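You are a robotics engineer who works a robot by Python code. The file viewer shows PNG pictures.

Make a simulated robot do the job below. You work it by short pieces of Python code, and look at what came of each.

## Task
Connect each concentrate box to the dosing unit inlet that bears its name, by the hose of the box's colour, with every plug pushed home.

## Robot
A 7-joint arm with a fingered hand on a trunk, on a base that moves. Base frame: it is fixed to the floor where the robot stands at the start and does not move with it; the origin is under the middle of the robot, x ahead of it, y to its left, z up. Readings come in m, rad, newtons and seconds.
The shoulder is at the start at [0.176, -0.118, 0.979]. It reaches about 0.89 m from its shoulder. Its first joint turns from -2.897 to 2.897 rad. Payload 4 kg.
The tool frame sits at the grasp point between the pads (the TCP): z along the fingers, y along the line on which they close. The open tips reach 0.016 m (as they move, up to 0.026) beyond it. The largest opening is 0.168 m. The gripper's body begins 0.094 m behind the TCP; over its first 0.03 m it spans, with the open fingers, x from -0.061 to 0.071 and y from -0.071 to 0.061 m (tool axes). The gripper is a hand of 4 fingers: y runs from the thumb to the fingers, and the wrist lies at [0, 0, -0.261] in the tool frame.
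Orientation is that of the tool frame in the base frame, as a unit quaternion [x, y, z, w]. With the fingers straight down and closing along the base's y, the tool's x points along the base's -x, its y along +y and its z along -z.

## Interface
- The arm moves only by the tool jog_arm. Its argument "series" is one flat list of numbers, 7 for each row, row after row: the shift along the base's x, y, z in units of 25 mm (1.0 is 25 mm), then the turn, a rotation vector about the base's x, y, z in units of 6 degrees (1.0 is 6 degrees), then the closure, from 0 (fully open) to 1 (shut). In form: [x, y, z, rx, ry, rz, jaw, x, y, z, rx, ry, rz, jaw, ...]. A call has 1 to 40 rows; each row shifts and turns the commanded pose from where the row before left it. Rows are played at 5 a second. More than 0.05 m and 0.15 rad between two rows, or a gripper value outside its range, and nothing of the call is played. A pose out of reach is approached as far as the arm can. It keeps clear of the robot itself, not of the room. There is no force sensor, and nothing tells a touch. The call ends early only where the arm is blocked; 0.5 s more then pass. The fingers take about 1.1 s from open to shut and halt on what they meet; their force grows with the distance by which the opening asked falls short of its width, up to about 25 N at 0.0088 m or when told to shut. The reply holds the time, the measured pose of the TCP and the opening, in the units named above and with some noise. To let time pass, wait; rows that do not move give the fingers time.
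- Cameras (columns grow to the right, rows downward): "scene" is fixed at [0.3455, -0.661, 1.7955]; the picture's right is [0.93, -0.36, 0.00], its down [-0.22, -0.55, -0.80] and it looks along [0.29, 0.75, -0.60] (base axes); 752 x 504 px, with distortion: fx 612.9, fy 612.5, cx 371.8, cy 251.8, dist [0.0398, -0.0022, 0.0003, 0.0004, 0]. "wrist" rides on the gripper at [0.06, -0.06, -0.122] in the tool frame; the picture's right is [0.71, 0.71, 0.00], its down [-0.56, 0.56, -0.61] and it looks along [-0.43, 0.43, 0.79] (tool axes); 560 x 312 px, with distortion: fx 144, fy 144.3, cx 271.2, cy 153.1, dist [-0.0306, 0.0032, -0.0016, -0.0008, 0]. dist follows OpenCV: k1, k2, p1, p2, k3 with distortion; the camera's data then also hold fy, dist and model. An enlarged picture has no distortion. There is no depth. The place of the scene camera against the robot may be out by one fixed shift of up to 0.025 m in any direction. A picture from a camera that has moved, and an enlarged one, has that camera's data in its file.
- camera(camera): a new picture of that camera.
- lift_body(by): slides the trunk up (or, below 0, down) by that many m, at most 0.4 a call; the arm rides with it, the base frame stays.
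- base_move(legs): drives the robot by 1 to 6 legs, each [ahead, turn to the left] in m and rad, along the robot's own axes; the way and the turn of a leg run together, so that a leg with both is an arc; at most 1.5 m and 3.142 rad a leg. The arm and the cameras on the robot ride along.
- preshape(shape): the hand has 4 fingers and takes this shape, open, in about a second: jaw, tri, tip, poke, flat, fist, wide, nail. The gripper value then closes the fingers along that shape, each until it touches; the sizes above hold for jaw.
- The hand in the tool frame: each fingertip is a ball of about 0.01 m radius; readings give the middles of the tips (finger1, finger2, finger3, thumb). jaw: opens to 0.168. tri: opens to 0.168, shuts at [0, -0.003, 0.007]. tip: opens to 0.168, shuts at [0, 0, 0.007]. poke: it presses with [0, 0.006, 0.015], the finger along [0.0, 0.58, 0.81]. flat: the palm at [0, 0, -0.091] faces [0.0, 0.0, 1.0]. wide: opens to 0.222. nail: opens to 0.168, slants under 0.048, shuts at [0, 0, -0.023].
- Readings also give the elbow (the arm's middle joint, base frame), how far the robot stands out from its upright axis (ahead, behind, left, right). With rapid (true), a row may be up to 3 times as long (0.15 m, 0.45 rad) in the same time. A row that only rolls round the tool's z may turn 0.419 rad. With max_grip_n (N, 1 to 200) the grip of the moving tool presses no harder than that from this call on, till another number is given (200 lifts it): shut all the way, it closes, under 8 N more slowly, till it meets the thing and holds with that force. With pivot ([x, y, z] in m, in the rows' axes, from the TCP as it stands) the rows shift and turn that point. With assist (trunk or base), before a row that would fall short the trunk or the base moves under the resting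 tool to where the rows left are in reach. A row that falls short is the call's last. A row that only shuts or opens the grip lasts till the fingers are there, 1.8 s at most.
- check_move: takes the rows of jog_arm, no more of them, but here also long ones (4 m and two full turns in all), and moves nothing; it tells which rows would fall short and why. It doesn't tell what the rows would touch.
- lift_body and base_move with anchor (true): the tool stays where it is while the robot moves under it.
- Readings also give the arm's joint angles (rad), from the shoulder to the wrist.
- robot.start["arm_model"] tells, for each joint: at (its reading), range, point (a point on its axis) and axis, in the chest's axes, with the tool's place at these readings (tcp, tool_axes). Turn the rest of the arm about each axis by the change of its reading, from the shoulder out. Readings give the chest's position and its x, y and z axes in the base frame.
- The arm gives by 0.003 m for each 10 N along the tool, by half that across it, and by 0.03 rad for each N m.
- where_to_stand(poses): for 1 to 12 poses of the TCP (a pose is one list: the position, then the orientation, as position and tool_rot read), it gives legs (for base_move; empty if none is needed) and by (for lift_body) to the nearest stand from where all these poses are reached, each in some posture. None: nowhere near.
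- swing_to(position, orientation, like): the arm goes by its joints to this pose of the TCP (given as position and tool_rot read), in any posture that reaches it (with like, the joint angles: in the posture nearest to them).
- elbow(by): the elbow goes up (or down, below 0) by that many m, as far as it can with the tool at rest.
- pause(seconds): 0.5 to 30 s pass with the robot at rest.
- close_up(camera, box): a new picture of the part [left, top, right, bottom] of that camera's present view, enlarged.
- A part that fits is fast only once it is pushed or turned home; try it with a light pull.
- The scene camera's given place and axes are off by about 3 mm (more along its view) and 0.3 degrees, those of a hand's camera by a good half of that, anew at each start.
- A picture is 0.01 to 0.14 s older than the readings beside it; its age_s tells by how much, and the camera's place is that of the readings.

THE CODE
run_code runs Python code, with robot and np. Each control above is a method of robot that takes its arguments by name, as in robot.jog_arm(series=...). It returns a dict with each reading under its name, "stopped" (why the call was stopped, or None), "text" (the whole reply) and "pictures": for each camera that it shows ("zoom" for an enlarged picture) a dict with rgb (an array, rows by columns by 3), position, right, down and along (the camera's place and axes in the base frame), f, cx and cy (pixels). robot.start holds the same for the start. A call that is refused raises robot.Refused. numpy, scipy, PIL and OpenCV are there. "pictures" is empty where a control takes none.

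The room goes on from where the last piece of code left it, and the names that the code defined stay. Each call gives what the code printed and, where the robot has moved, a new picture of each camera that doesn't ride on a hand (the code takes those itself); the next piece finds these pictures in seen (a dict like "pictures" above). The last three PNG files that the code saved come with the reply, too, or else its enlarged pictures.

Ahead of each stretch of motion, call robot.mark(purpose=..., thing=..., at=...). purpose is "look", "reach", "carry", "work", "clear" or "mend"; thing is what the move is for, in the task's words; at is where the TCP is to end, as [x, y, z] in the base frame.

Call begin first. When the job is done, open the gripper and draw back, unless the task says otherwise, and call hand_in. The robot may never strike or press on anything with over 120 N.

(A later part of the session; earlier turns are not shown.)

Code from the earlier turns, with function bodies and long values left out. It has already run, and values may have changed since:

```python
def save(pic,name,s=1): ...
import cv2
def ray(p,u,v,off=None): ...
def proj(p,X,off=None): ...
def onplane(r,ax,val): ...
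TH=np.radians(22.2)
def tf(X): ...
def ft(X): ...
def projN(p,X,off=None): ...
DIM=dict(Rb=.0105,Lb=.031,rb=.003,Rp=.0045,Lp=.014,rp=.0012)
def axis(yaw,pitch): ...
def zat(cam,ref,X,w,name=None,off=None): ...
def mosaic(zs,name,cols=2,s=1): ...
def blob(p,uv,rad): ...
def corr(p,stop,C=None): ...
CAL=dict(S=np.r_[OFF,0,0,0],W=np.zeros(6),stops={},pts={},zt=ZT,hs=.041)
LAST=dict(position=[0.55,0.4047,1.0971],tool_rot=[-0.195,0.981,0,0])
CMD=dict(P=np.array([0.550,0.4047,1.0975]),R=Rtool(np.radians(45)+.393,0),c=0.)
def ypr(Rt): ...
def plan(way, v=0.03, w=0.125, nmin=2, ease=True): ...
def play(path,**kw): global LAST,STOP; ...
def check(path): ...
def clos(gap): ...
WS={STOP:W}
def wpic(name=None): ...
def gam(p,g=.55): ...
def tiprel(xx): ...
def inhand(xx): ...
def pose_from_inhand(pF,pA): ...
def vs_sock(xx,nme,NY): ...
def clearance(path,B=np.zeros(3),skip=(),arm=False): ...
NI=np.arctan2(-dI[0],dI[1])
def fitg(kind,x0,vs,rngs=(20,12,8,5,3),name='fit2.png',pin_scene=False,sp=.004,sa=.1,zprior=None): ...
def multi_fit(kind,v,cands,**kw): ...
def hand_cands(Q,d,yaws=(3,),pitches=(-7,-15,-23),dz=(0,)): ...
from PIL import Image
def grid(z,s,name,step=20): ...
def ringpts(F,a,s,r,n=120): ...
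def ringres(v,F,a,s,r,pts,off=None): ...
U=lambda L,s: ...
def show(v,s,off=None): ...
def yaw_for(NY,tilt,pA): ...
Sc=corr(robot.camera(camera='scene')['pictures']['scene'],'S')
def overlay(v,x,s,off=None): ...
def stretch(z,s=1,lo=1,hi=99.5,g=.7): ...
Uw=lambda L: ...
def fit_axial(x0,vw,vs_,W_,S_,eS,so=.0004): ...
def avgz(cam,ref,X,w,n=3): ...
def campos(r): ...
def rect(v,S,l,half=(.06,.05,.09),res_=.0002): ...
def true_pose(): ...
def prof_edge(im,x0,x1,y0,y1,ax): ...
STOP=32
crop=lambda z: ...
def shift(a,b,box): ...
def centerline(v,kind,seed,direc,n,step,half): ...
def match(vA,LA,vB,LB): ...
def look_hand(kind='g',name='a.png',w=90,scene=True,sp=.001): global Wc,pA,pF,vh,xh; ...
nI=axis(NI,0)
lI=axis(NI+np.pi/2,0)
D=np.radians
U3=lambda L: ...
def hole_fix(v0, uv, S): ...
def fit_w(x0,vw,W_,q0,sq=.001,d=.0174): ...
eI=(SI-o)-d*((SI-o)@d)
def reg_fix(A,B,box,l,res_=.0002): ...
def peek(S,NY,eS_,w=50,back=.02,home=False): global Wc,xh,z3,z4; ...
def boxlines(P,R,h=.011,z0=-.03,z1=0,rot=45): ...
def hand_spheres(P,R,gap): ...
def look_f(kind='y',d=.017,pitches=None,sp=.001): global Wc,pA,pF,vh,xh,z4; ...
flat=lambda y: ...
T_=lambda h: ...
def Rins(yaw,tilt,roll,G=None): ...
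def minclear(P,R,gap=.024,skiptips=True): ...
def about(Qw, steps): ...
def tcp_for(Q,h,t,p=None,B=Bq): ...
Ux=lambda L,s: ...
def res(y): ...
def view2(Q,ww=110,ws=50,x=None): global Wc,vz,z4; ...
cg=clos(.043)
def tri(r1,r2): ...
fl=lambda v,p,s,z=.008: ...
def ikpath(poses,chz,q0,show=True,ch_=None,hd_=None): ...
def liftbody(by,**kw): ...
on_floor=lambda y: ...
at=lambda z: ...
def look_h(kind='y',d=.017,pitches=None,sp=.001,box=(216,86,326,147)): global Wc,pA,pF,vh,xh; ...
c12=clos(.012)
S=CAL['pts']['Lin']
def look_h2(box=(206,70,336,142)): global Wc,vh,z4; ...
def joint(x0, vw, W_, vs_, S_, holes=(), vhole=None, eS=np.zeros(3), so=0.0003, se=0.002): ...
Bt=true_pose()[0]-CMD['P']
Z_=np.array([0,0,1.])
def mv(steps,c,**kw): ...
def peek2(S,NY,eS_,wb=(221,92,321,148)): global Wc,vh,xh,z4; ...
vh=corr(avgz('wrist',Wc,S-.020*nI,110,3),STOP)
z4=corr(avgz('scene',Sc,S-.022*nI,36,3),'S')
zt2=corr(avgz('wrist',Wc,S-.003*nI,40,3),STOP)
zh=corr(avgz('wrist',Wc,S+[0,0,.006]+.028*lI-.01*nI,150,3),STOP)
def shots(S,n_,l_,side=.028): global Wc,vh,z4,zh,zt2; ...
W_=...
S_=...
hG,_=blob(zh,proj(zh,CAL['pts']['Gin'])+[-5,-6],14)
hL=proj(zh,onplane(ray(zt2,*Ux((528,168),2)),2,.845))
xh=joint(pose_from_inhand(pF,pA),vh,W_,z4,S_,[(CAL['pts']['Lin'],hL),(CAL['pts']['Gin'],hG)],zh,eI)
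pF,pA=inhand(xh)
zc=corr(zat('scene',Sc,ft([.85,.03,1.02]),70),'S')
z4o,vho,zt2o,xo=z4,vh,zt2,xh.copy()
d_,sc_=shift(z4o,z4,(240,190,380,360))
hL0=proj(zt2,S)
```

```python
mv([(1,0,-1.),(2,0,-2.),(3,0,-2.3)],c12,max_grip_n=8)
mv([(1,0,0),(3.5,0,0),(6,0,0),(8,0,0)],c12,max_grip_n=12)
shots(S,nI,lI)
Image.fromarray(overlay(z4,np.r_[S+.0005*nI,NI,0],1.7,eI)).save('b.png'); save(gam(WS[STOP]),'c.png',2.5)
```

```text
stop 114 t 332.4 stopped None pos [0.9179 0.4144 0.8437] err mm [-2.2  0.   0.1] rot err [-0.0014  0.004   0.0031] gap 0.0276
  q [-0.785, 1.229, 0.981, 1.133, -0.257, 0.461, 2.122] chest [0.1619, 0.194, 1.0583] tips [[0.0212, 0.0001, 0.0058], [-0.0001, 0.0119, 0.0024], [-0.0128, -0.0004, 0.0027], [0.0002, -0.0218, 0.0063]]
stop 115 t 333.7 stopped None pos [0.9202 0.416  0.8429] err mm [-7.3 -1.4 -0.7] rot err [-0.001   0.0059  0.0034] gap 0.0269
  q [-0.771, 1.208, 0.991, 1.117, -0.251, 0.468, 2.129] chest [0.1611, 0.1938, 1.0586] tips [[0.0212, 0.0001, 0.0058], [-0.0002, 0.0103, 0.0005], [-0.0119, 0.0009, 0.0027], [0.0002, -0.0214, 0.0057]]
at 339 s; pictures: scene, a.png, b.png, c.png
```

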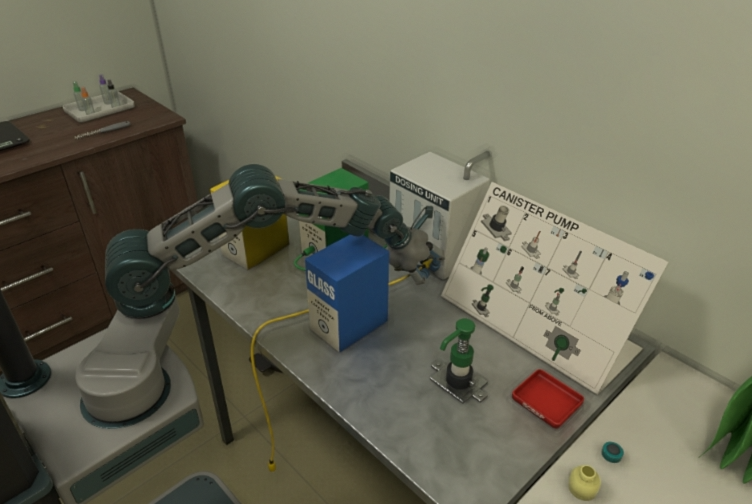

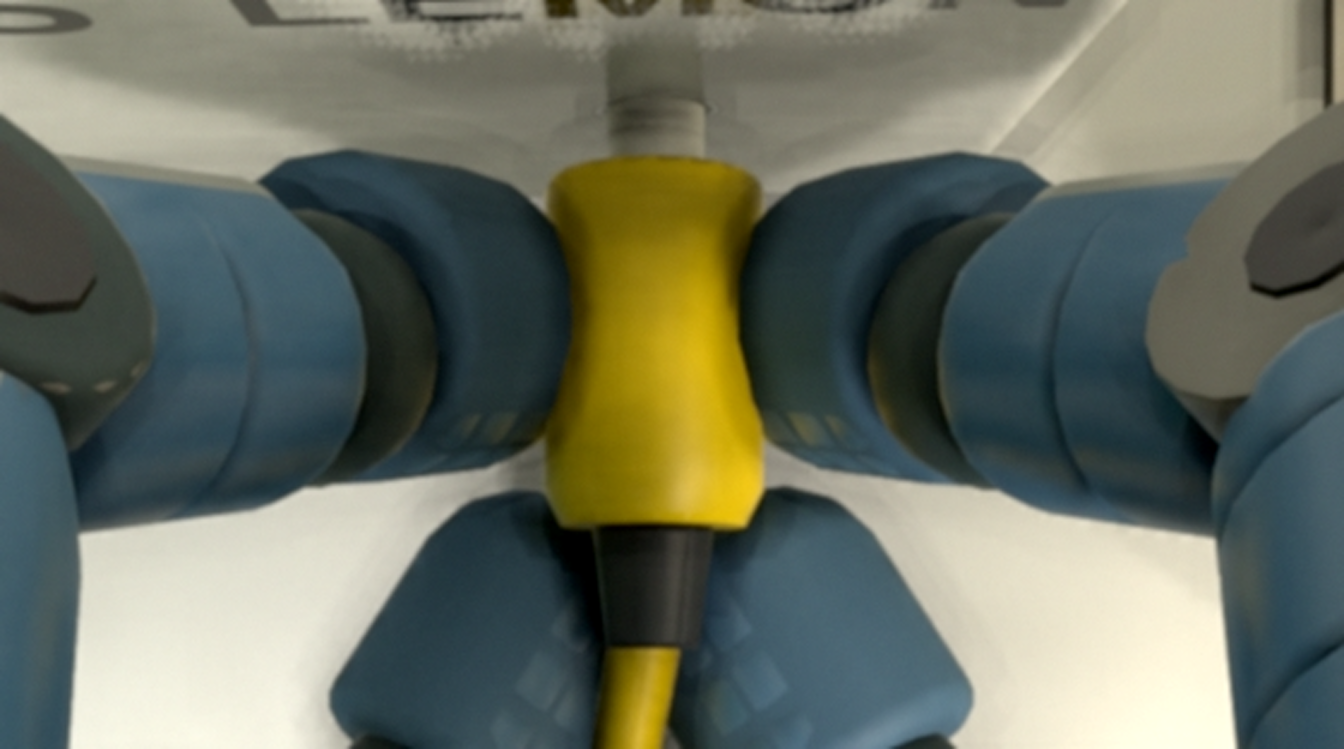

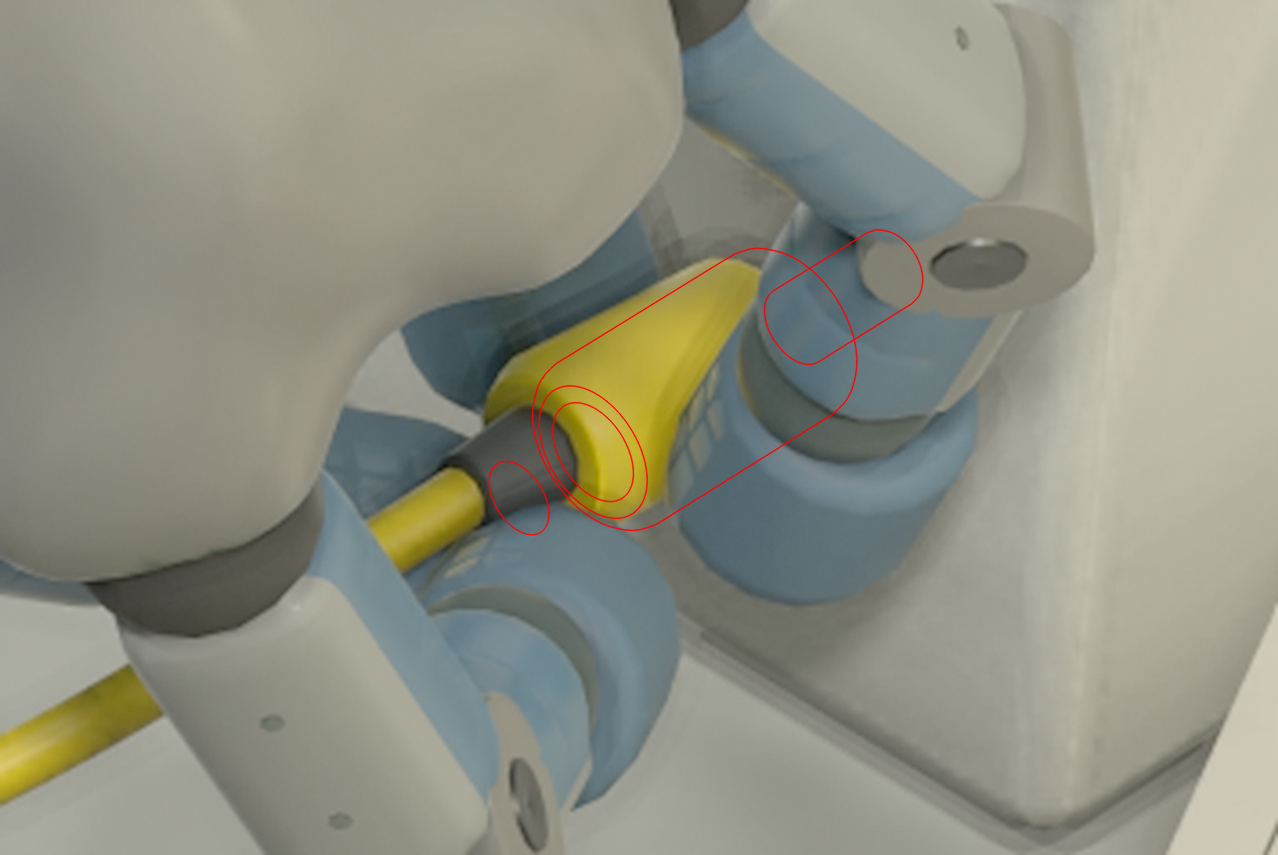

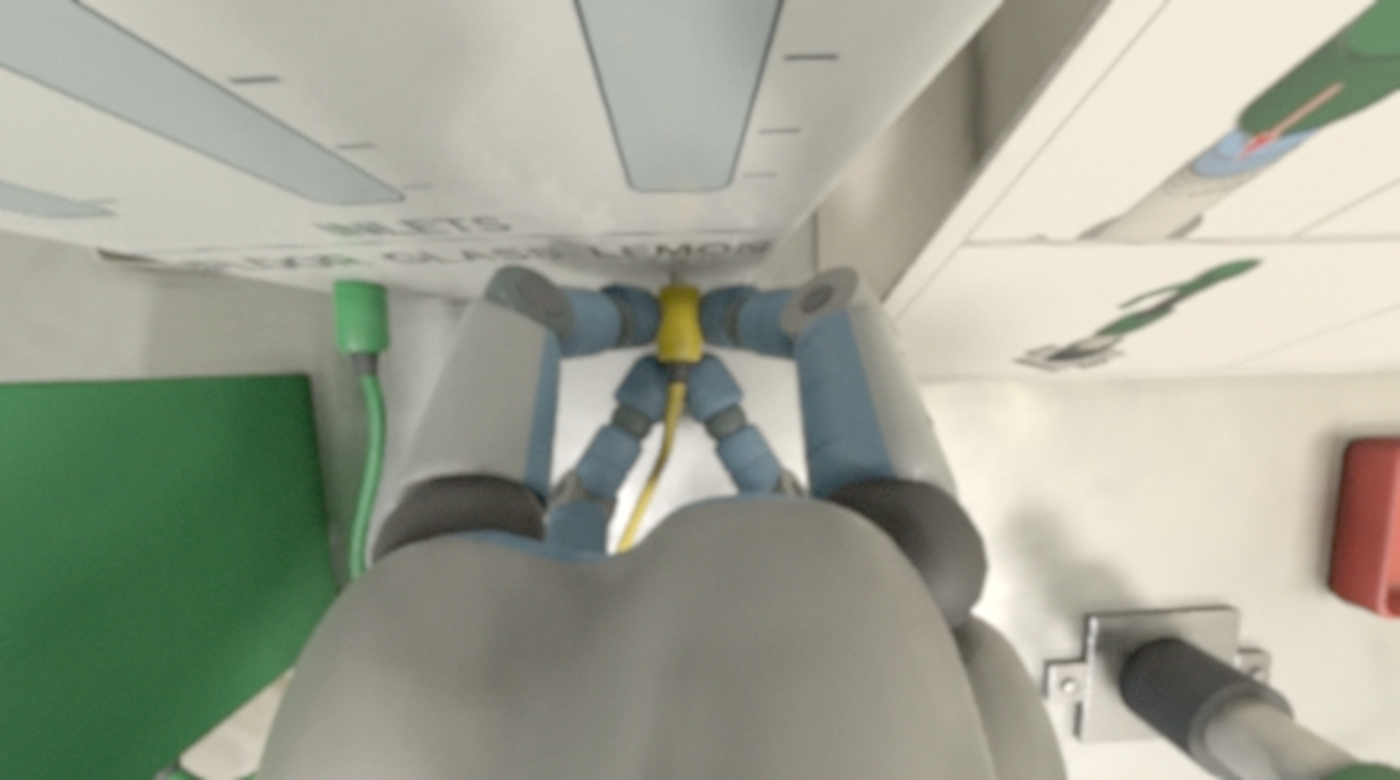

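```python
mv([(2,0,-.6),(4.5,0,-.8),(7,0,-.8)],c12,max_grip_n=13)
shots(S,nI,lI)
Image.fromarray(overlay(z4,np.r_[S+.0005*nI,NI,0],1.7,eI)).save('b.png')
```

```text
stop 116 t 339.7 stopped None pos [0.9259 0.4183 0.8412] err mm [-8.1 -1.7 -1.6] rot err [-0.001   0.0059  0.0034] gap 0.0268
  q [-0.75, 1.18, 1.004, 1.094, -0.251, 0.476, 2.136] chest [0.1612, 0.1938, 1.0586] tips [[0.0212, 0.0001, 0.0058], [-0.0002, 0.0103, 0.0005], [-0.0108, 0.0, 0.0012], [0.0002, -0.0214, 0.0057]]
at 342 s; pictures: scene, a.png, c.png, b.png
```

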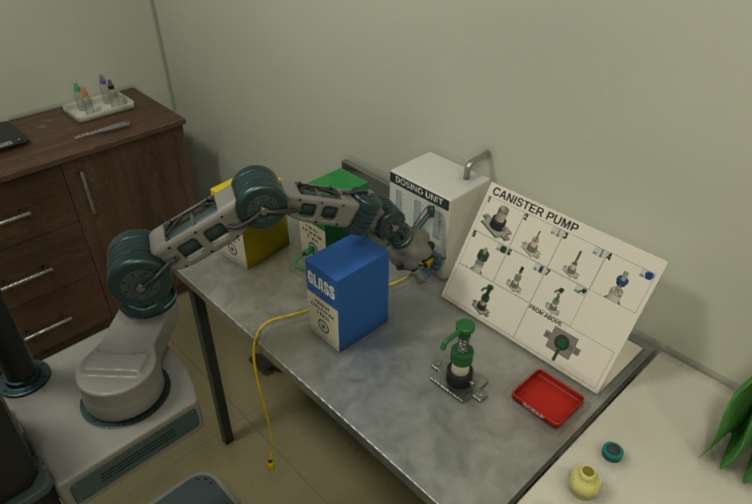

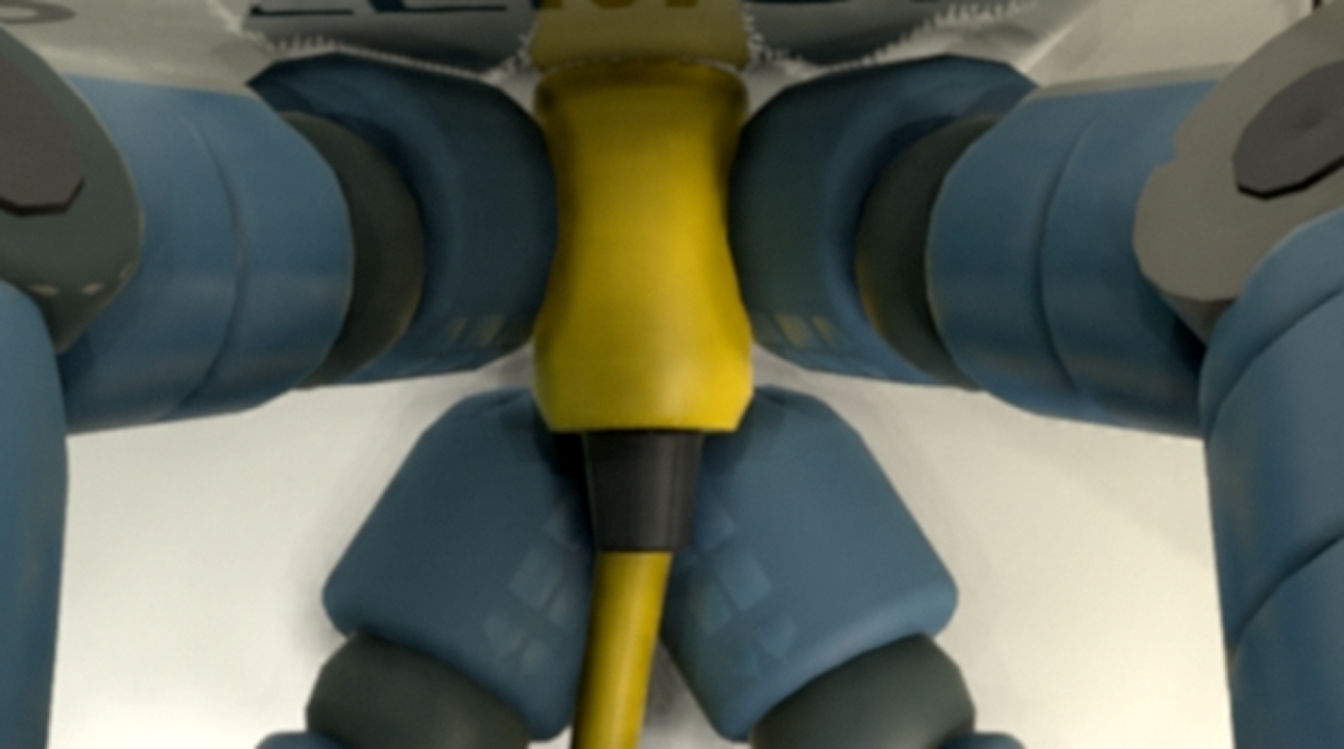

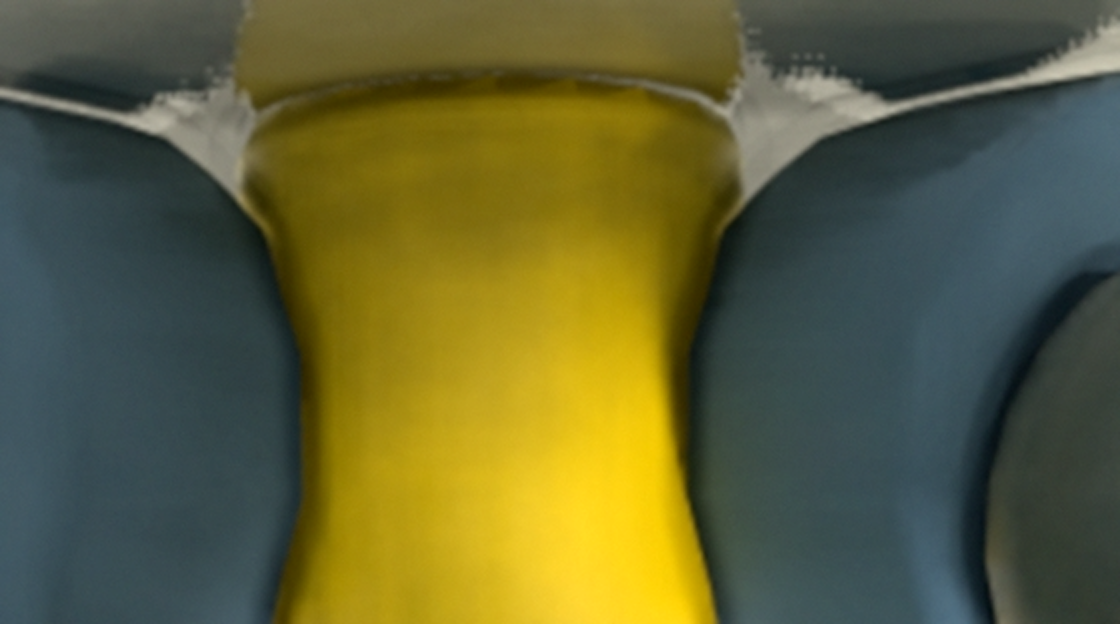

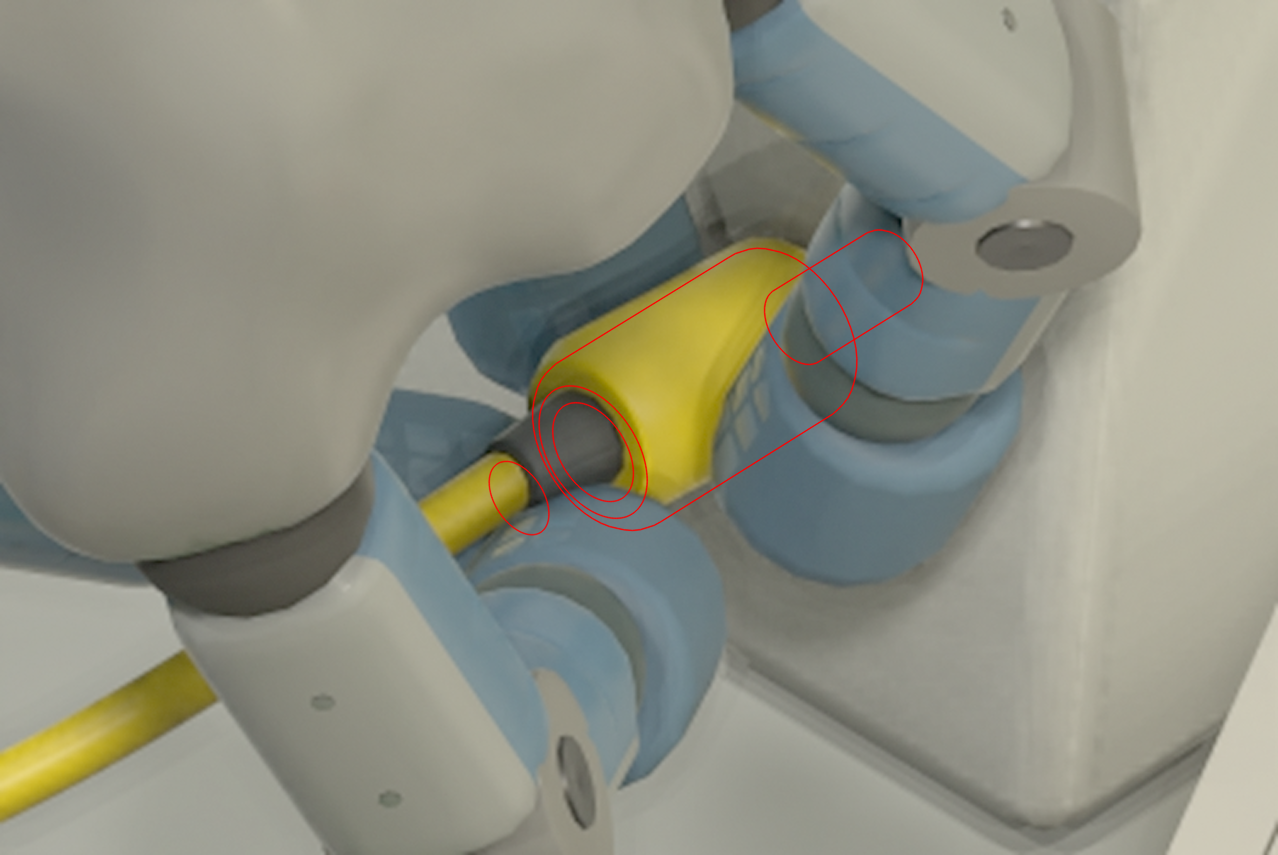

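```python
z4a=z4; bx=(300,215,360,290)
mv([(1.3,0,-.2),(2.5,0,-.3)],c12,max_grip_n=13)
z4b=corr(avgz('scene',Sc,S-.022*nI,36,3),'S'); print('press',shift(z4a,z4b,bx))
mv([(-3,0,.2),(-7,0,.4),(-10,0,.6),(-11.5,0,.6)],c12,max_grip_n=13)
shots(S,nI,lI); print('pull',shift(z4a,z4,bx))
Image.fromarray(overlay(z4,np.r_[S+.0005*nI,NI,0],1.7,eI)).save('b.png')
```

```text
stop 117 t 342.7 stopped None pos [0.9262 0.4184 0.8412] err mm [-10.1  -2.5  -1.3] rot err [-0.001   0.0059  0.0034] gap 0.0268
  q [-0.745, 1.173, 1.007, 1.089, -0.251, 0.48, 2.138] chest [0.1602, 0.1932, 1.0585] tips [[0.0212, 0.0001, 0.0058], [-0.0002, 0.0103, 0.0005], [-0.0108, 0.0, 0.0012], [0.0002, -0.0214, 0.0057]]
press (array([0.5 , 0.75]), 0.989)
stop 118 t 344.7 stopped None pos [0.9258 0.4185 0.8424] err mm [ 0.1  1.9 -0.7] rot err [0.0004 0.0012 0.0029] gap 0.0257
  q [-0.761, 1.196, 0.993, 1.114, -0.253, 0.461, 2.129] chest [0.1629, 0.1943, 1.0584] tips [[0.0212, 0.0001, 0.0058], [-0.0002, 0.0103, 0.0005], [-0.0101, -0.0002, 0.0008], [-0.0001, -0.0219, 0.0062]]
pull (array([0.75, 0.  ]), 0.97)
at 345 s; pictures: scene, a.png, c.png, b.png
```

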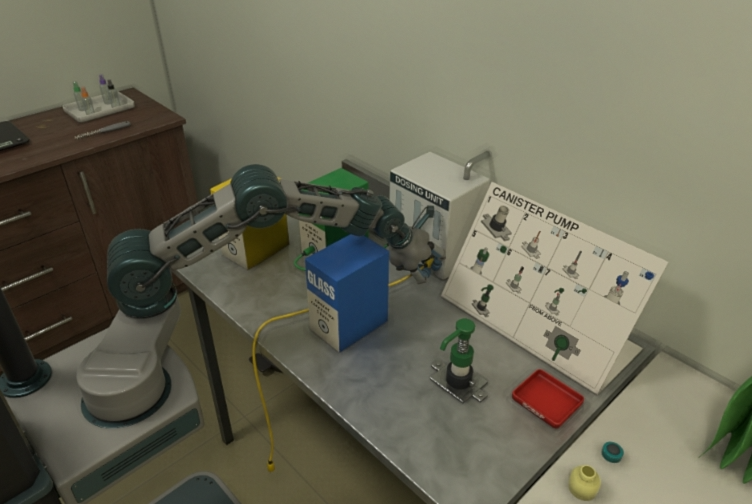

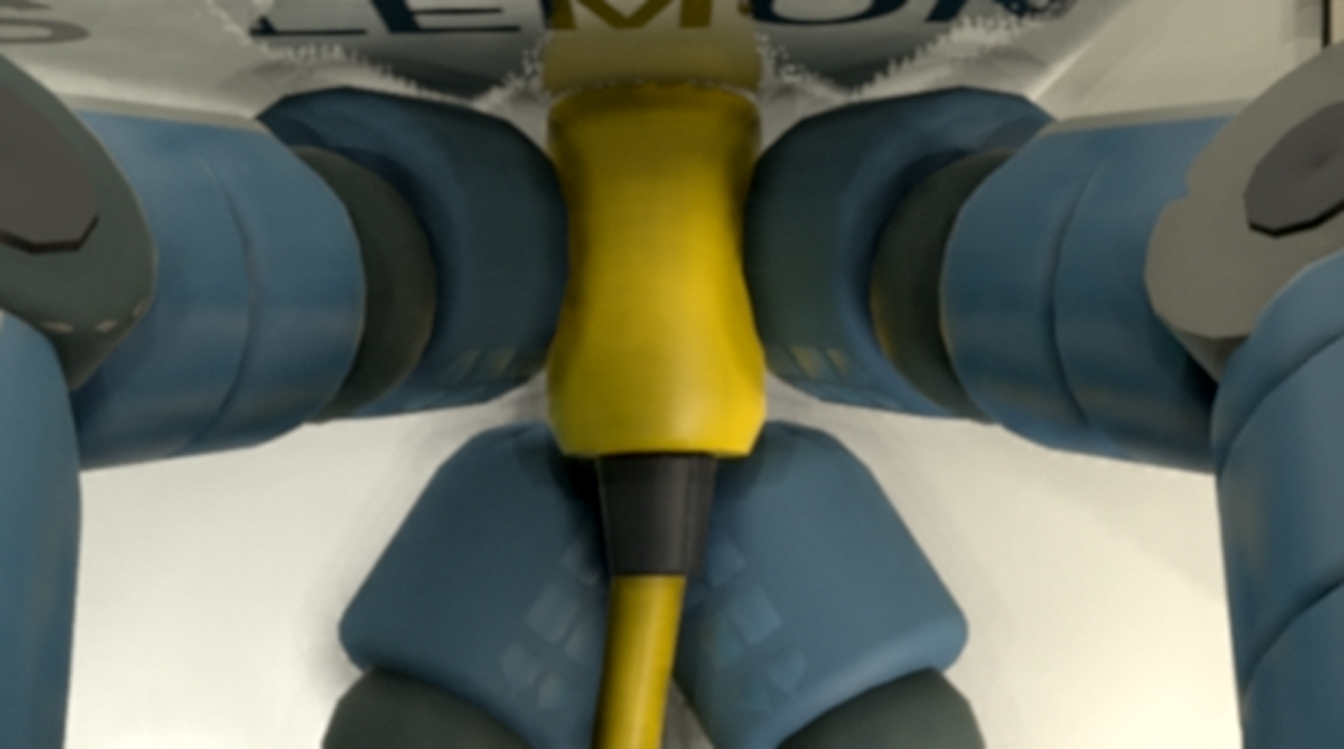

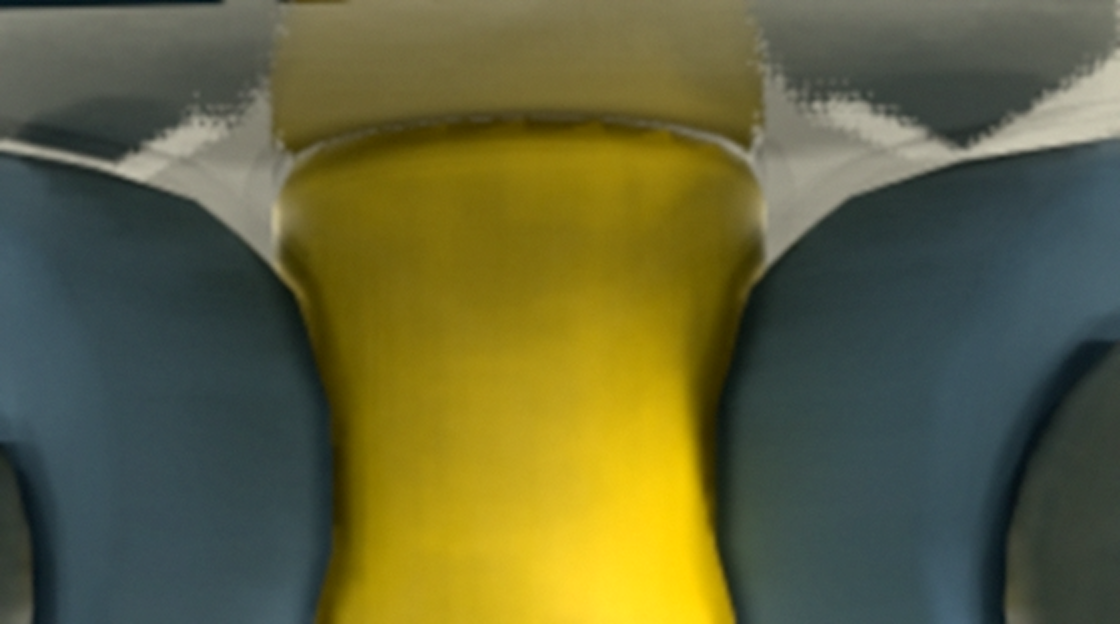

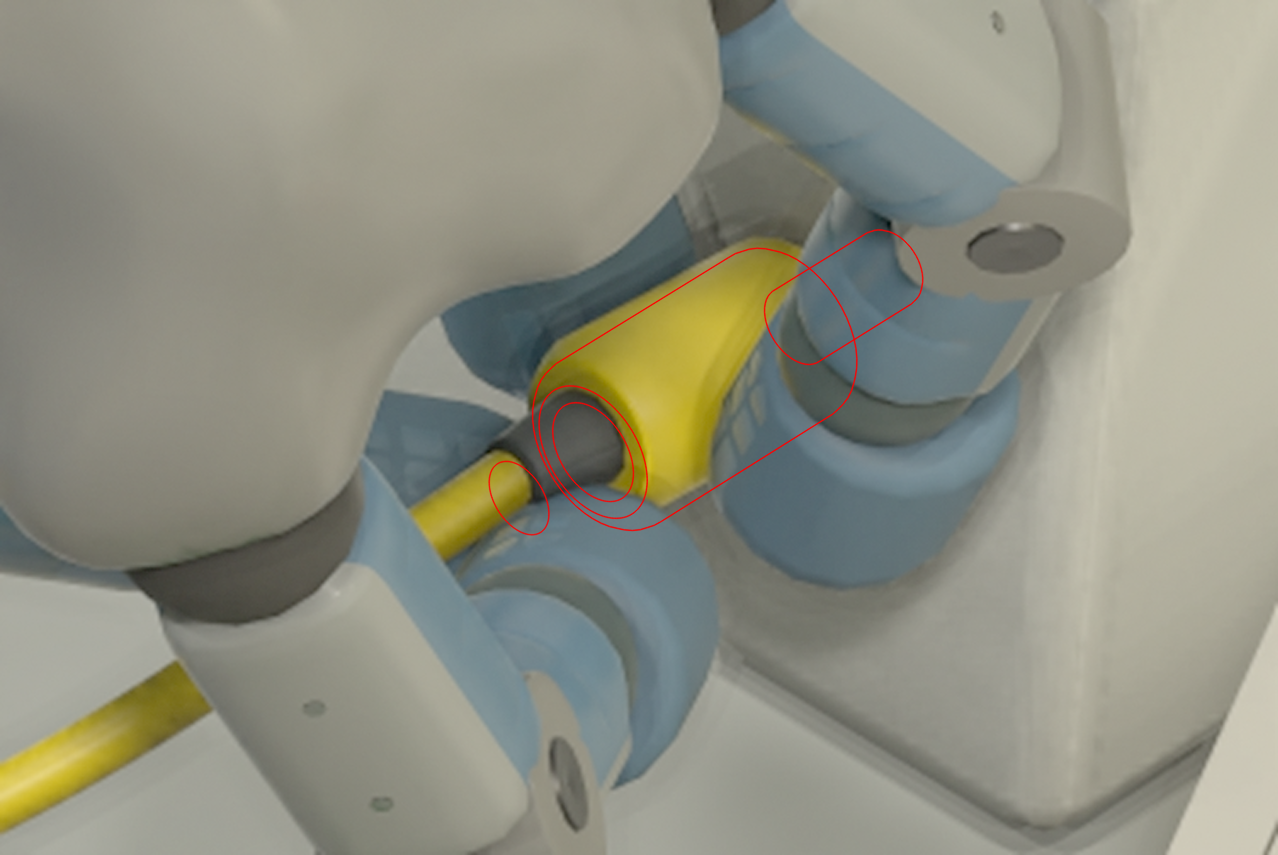

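```python
eI2=eI-.0007*Z_
S0=corr(zat('scene',Sc,ft([.56,.14,.5]),200),'S'); Image.fromarray(stretch(S0,1.6)).save('a.png')
S1=robot.camera(camera='scene')['pictures']['scene']
for uu in (.54,.57):
    o,d=ray(Sc,270,467); o=tf(o); d=tf(d); print(o+d*(uu-o[0])/d[0])
q_=np.array(LAST['joint angles']); ch0=np.array(LAST['chest position']); hd0=LAST['robot x, y, heading'][2]
q_=ikpath([((.98,.036,.92),0,30),((.9,.06,1.05),0,15),((.74,.12,1.06),20,0)],1.058,q_)
for bb in (.25,.30):
    c_=ch0-bb*axis(hd0,0); print('back',bb)
    q2=ikpath([((.74-bb,.12,1.06),20,0),((.46,.14,.98),90,-10),((.46,.14,.88),150,-30),((.46,.14,.85),180,-55)],1.058,q_,ch_=c_)
    q3=ikpath([((.46,.14,.49),180,-55),((.55,.14,.44),180,-60)],.70,q2,ch_=c_)
    q4=ikpath([((.50,.16,.80),180,-50),((.48,.20,.88),165,-10),((.50,.30,.90),100,10),((.58,.41,.88),30,25),((.675,.426,.842),6,35)],1.058,q3,ch_=c_)
```

```text
[0.54   0.1049 0.4155]
[0.57   0.1609 0.3256]
(0.98, 0.036, 0.92) 0 30 err 0.00 [-0.77  1.24  0.79  1.15 -0.3   0.7   2.14] sh [0.4  0.23 1.06] el [0.59 0.14 1.22] j5 [0.78 0.05 1.17]
(0.9, 0.06, 1.05) 0 15 err 0.00 [-0.62  1.05  0.51  1.07 -0.41  1.3   2.34] sh [0.42 0.22 1.06] el [0.56 0.15 1.27] j5 [0.76 0.06 1.3 ]
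(0.74, 0.12, 1.06) 20 0 err 0.00 [-0.85  1.2   0.17  1.49 -0.    1.48  1.66] sh [0.39 0.24 1.06] el [0.47 0.22 1.31] j5 [0.67 0.15 1.33]
back 0.25
(0.49, 0.12, 1.06) 20 0 err 0.00 [-0.85  1.2   0.17  1.49 -0.    1.48  1.67] sh [0.14 0.24 1.06] el [0.22 0.22 1.31] j5 [0.42 0.14 1.33]
(0.46, 0.14, 0.98) 90 -10 err 0.00 [-0.94  1.05  0.1   1.88  0.4   1.11  0.31] sh [0.13 0.25 1.06] el [0.19 0.24 1.32] j5 [0.4  0.22 1.26]
(0.46, 0.14, 0.88) 150 -30 err 0.00 [-1.01  1.18  0.01  2.53  0.17  0.11 -0.5 ] sh [0.12 0.26 1.06] el [0.16 0.25 1.32] j5 [0.31 0.23 1.17]
(0.46, 0.14, 0.85) 180 -55 err 0.00 [-1.55  2.36  0.58  2.41 -0.73 -0.5  -1.72] sh [0.04 0.28 1.06] el [0.16 0.16 1.26] j5 [0.2  0.11 1.05]
(0.46, 0.14, 0.49) 180 -55 err 0.00 [-1.55  2.36  0.59  2.41 -0.74 -0.5  -1.73] sh [0.04 0.28 0.7 ] el [0.16 0.16 0.9 ] j5 [0.2  0.11 0.69]
(0.55, 0.14, 0.44) 180 -60 err 0.00 [-1.45  2.1   0.92  2.09 -0.73 -0.66 -1.65] sh [0.05 0.28 0.7 ] el [0.24 0.14 0.83] j5 [0.29 0.1  0.63]
(0.5, 0.16, 0.8) 180 -50 err 0.00 [-1.44  2.05  0.7   2.3  -0.54 -0.56 -1.52] sh [0.06 0.28 1.06] el [0.22 0.17 1.24] j5 [0.27 0.13 1.03]
(0.48, 0.2, 0.88) 165 -10 err 0.00 [-1.38  1.56  0.38  1.86  0.02  0.72 -0.72] sh [0.07 0.28 1.06] el [0.19 0.26 1.29] j5 [0.38 0.22 1.18]
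(0.5, 0.3, 0.9) 100 10 err 0.00 [-1.18  1.29  0.48  1.65 -0.34  1.04  0.8 ] sh [0.1  0.27 1.06] el [0.25 0.26 1.27] j5 [0.45 0.24 1.19]
(0.58, 0.41, 0.88) 30 25 err 0.00 [-1.38  1.24  0.59  1.62 -0.18  0.52  2.1 ] sh [0.06 0.28 1.06] el [0.24 0.31 1.26] j5 [0.43 0.33 1.16]
(0.675, 0.426, 0.842) 6 35 err 0.00 [-1.35  1.06  0.87  1.34  0.12  0.32  2.48] sh [0.07 0.28 1.06] el [0.28 0.35 1.2 ] j5 [0.47 0.4  1.1 ]
back 0.3
(0.44, 0.12, 1.06) 20 0 err 0.00 [-0.85  1.2   0.17  1.49 -0.    1.48  1.67] sh [0.09 0.24 1.06] el [0.17 0.22 1.31] j5 [0.37 0.14 1.33]
(0.46, 0.14, 0.98) 90 -10 err 0.00 [-0.83  0.89  0.22  1.72  0.44  1.15  0.32] sh [0.1  0.24 1.06] el [0.19 0.23 1.31] j5 [0.4  0.22 1.26]
(0.46, 0.14, 0.88) 150 -30 err 0.00 [-0.9   1.01  0.12  2.39  0.21  0.14 -0.45] sh [0.09 0.25 1.06] el [0.15 0.24 1.31] j5 [0.31 0.23 1.17]
(0.46, 0.14, 0.85) 180 -55 err 0.00 [-1.4   2.12  0.59  2.33 -0.65 -0.5  -1.59] sh [0.01 0.28 1.06] el [0.14 0.17 1.26] j5 [0.21 0.11 1.06]
(0.46, 0.14, 0.49) 180 -55 err 0.00 [-1.41  2.12  0.6   2.33 -0.66 -0.51 -1.6 ] sh [0.01 0.28 0.7 ] el [0.15 0.17 0.9 ] j5 [0.21 0.11 0.7 ]
(0.55, 0.14, 0.44) 180 -60 err 0.00 [-1.3   1.87  0.93  2.   -0.63 -0.65 -1.52] sh [0.03 0.28 0.7 ] el [0.22 0.15 0.83] j5 [0.29 0.11 0.63]
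(0.5, 0.16, 0.8) 180 -50 err 0.00 [-1.33  1.85  0.72  2.19 -0.45 -0.53 -1.37] sh [0.02 0.28 1.06] el [0.2  0.18 1.23] j5 [0.27 0.14 1.03]
(0.48, 0.2, 0.88) 165 -10 err 0.00 [-1.23  1.38  0.46  1.74  0.03  0.77 -0.7 ] sh [0.04 0.27 1.06] el [0.19 0.25 1.28] j5 [0.38 0.22 1.18]
(0.5, 0.3, 0.9) 100 10 err 0.00 [-1.01  1.09  0.57  1.5  -0.37  1.09  0.87] sh [0.07 0.26 1.06] el [0.24 0.25 1.26] j5 [0.44 0.23 1.19]
(0.58, 0.41, 0.88) 30 25 err 0.00 [-1.22  1.07  0.67  1.47 -0.19  0.58  2.12] sh [0.04 0.27 1.06] el [0.23 0.3  1.24] j5 [0.43 0.33 1.16]
(0.675, 0.426, 0.842) 6 35 err 0.00 [-1.17  0.87  0.97  1.16  0.12  0.41  2.47] sh [0.05 0.27 1.06] el [0.27 0.34 1.18] j5 [0.46 0.4  1.1 ]
at 345 s; pictures: a.png
```

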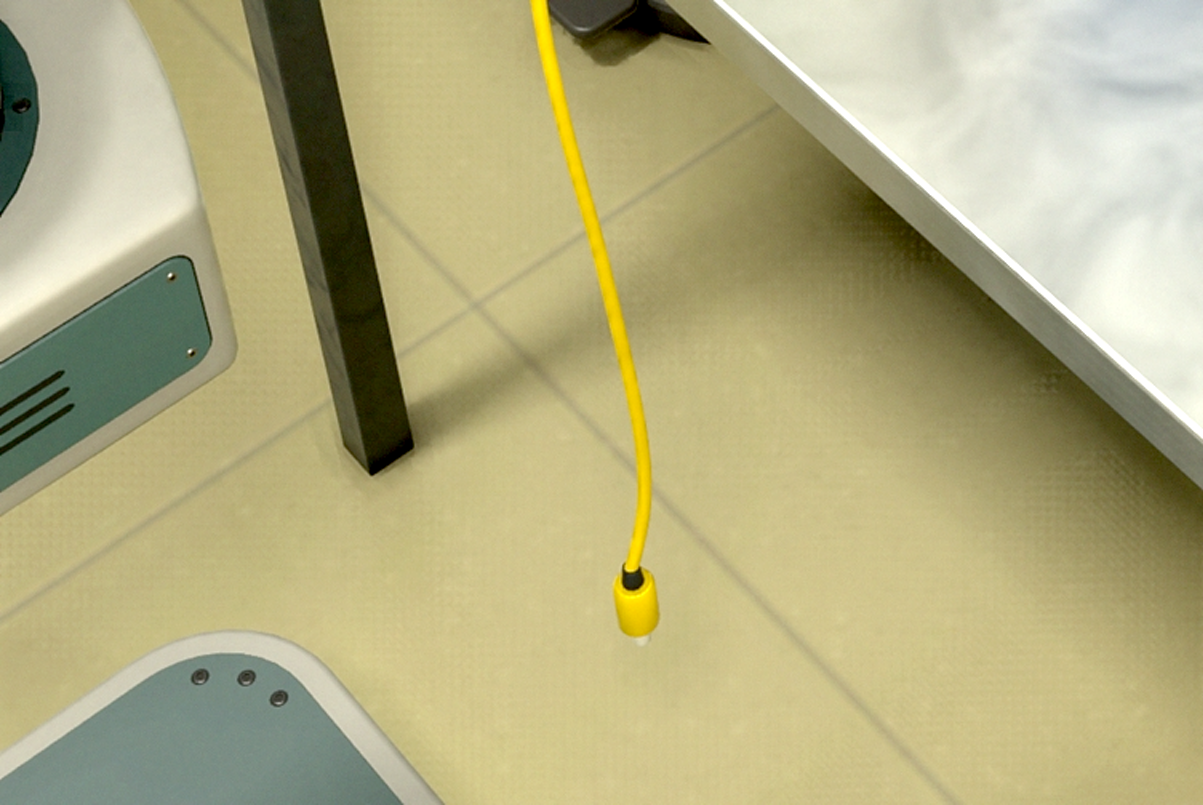

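```python
def topdown(v,z=0,u=(-1.2,.8),vv=(-.9,1.1),res_=.004):
    us=np.arange(u[1],u[0],-res_); vs=np.arange(vv[1],vv[0],-res_); UU,VV=np.meshgrid(us,vs,indexing='ij')
    X=np.stack([np.cos(TH)*UU-np.sin(TH)*VV,np.sin(TH)*UU+np.cos(TH)*VV,0*UU+z],-1); q=projN(v,X); d=X-np.array(v['position']); c=d@np.array(v['along'])/np.linalg.norm(d,axis=-1)
    q[c<.35]=-9; im=cv2.remap(np.asarray(gam(v)['rgb']),q[...,0].astype(np.float32),q[...,1].astype(np.float32),cv2.INTER_LINEAR)
    px=lambda a,b:(int((vv[1]-b)/res_),int((u[1]-a)/res_))
    cv2.rectangle(im,px(.186,.385),px(-.345,-.15),(255,0,0),1); return im
mosaic([topdown(corr(WS[k],k)) for k in (89,93,94,103,104,106)],'a.png',3)
c40=clos(.040); P_=CMD['P'].copy(); R_=CMD['R'].copy(); y_=ypr(R_)
rel=[(P_+.0005*nI,R_,clos(.028)),(P_-.002*nI,R_,clos(.035)),(P_-.004*nI+.001*Z_,R_,c40),(P_-.005*nI+.008*Z_,R_,c40)]
sv=dict(CMD); CMD.update(P=rel[-1][0],c=c40)
out=plan([(P_-.012*nI+.04*Z_,y_[0],D(33),c40),(ft([.965,.04,.97]),T_(0),D(26),cg),(ft([.89,.06,1.05]),T_(10),D(14),cg),(ft([.76,.12,1.06]),T_(50),D(0),cg)],v=.035); CMD.update(sv)
path=rel+out; clearance(path,Bt,arm=True); check(path)
```

```text
clear mm: {'blue': (3, 'wrist', 1), 'du': (2, 'mid', 0), 'sign': (22, 'mid', 0), 'table': (12, 'tip', 1)} [-0.95  1.44  0.43  1.14 -0.97  1.57  1.96]
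19 rows: every row is in reach
fingertips at the last pose, as now bent (base frame): [[0.675, 0.409, 1.052], [0.661, 0.391, 1.057], [0.648, 0.395, 1.057], [0.647, 0.419, 1.052]]
at 345 s; pictures: scene, a.png
```

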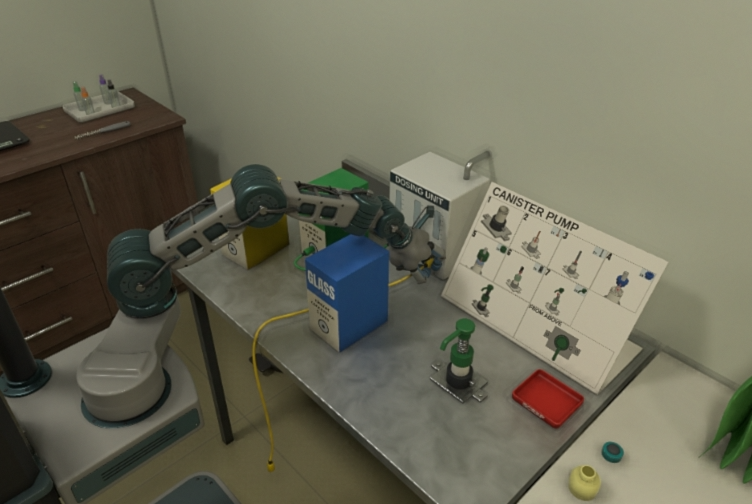

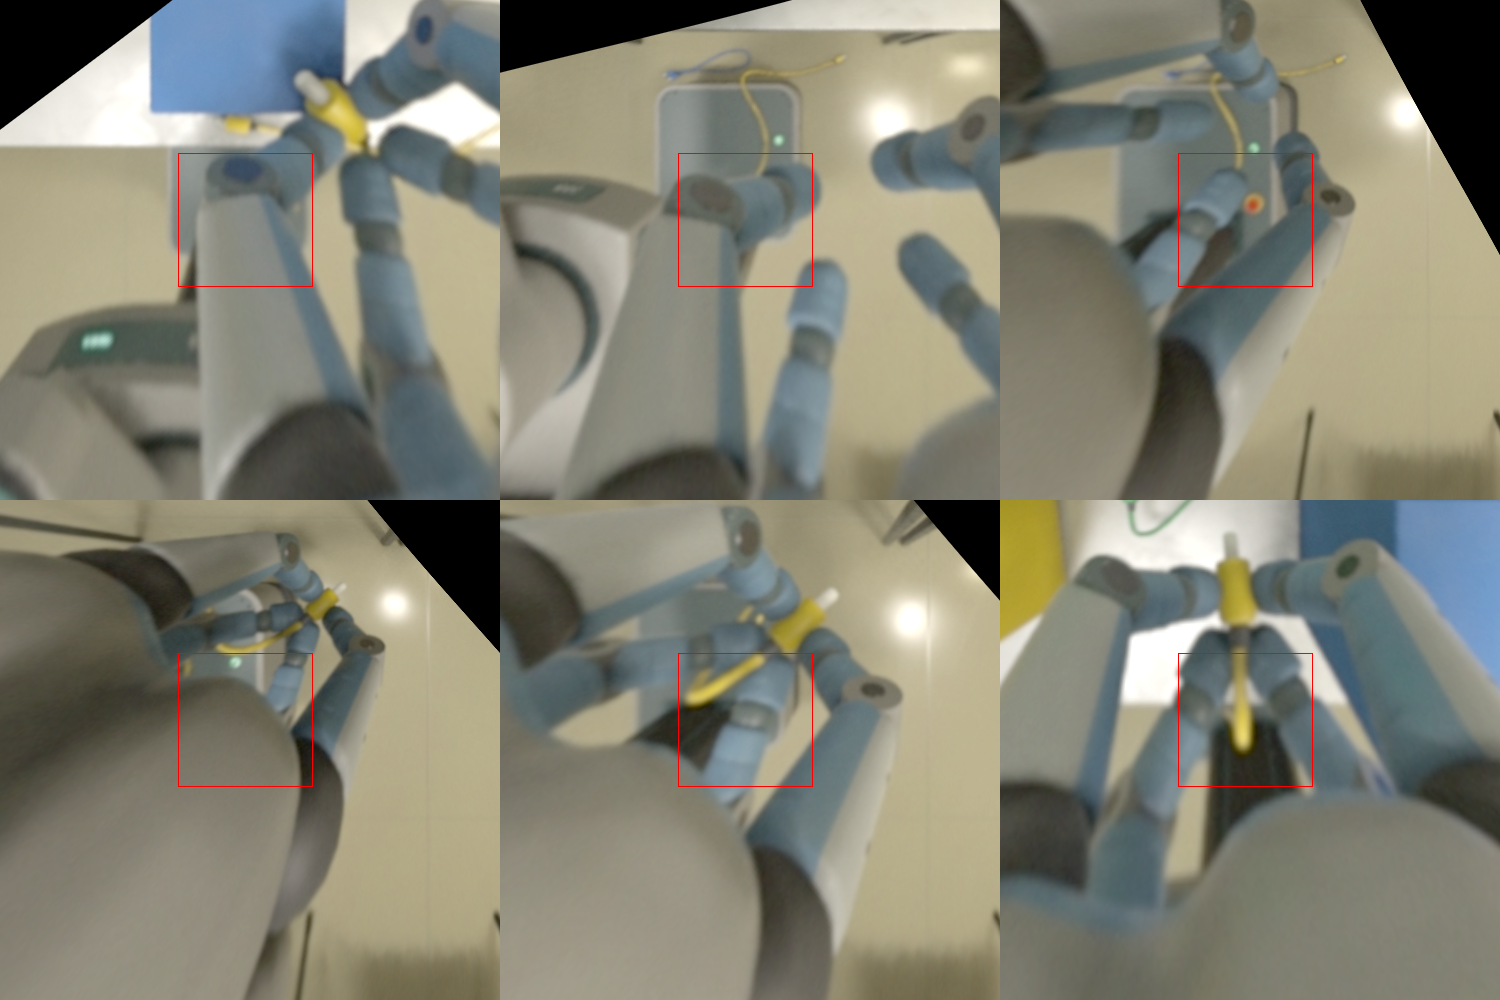

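```python
robot.mark(purpose='clear',thing='yellow plug in the LEMON inlet',at=path[-1][0].tolist())
play(path,max_grip_n=10)
z4=corr(avgz('scene',Sc,S-.022*nI,36,3),'S'); Image.fromarray(overlay(z4,np.r_[S+.0005*nI,NI,0],1.5,eI2)).save('b.png')
save(gam(wpic()),'a.png',2.5)
```

```text
stop 119 t 349.3 stopped None pos [0.6574 0.3992 1.0571] err mm [-0.9  0.9 -2.9] rot err [-0.0077  0.0064 -0.0003] gap 0.0413
  q [-0.949, 1.431, 0.436, 1.136, -0.932, 1.58, 1.936] chest [0.1623, 0.1936, 1.0606] tips [[0.0312, -0.0005, 0.0069], [-0.0002, 0.0311, 0.007], [-0.0315, 0.0007, 0.0063], [-0.0001, -0.0317, 0.0071]]
at 349 s; pictures: scene, b.png, a.png
```

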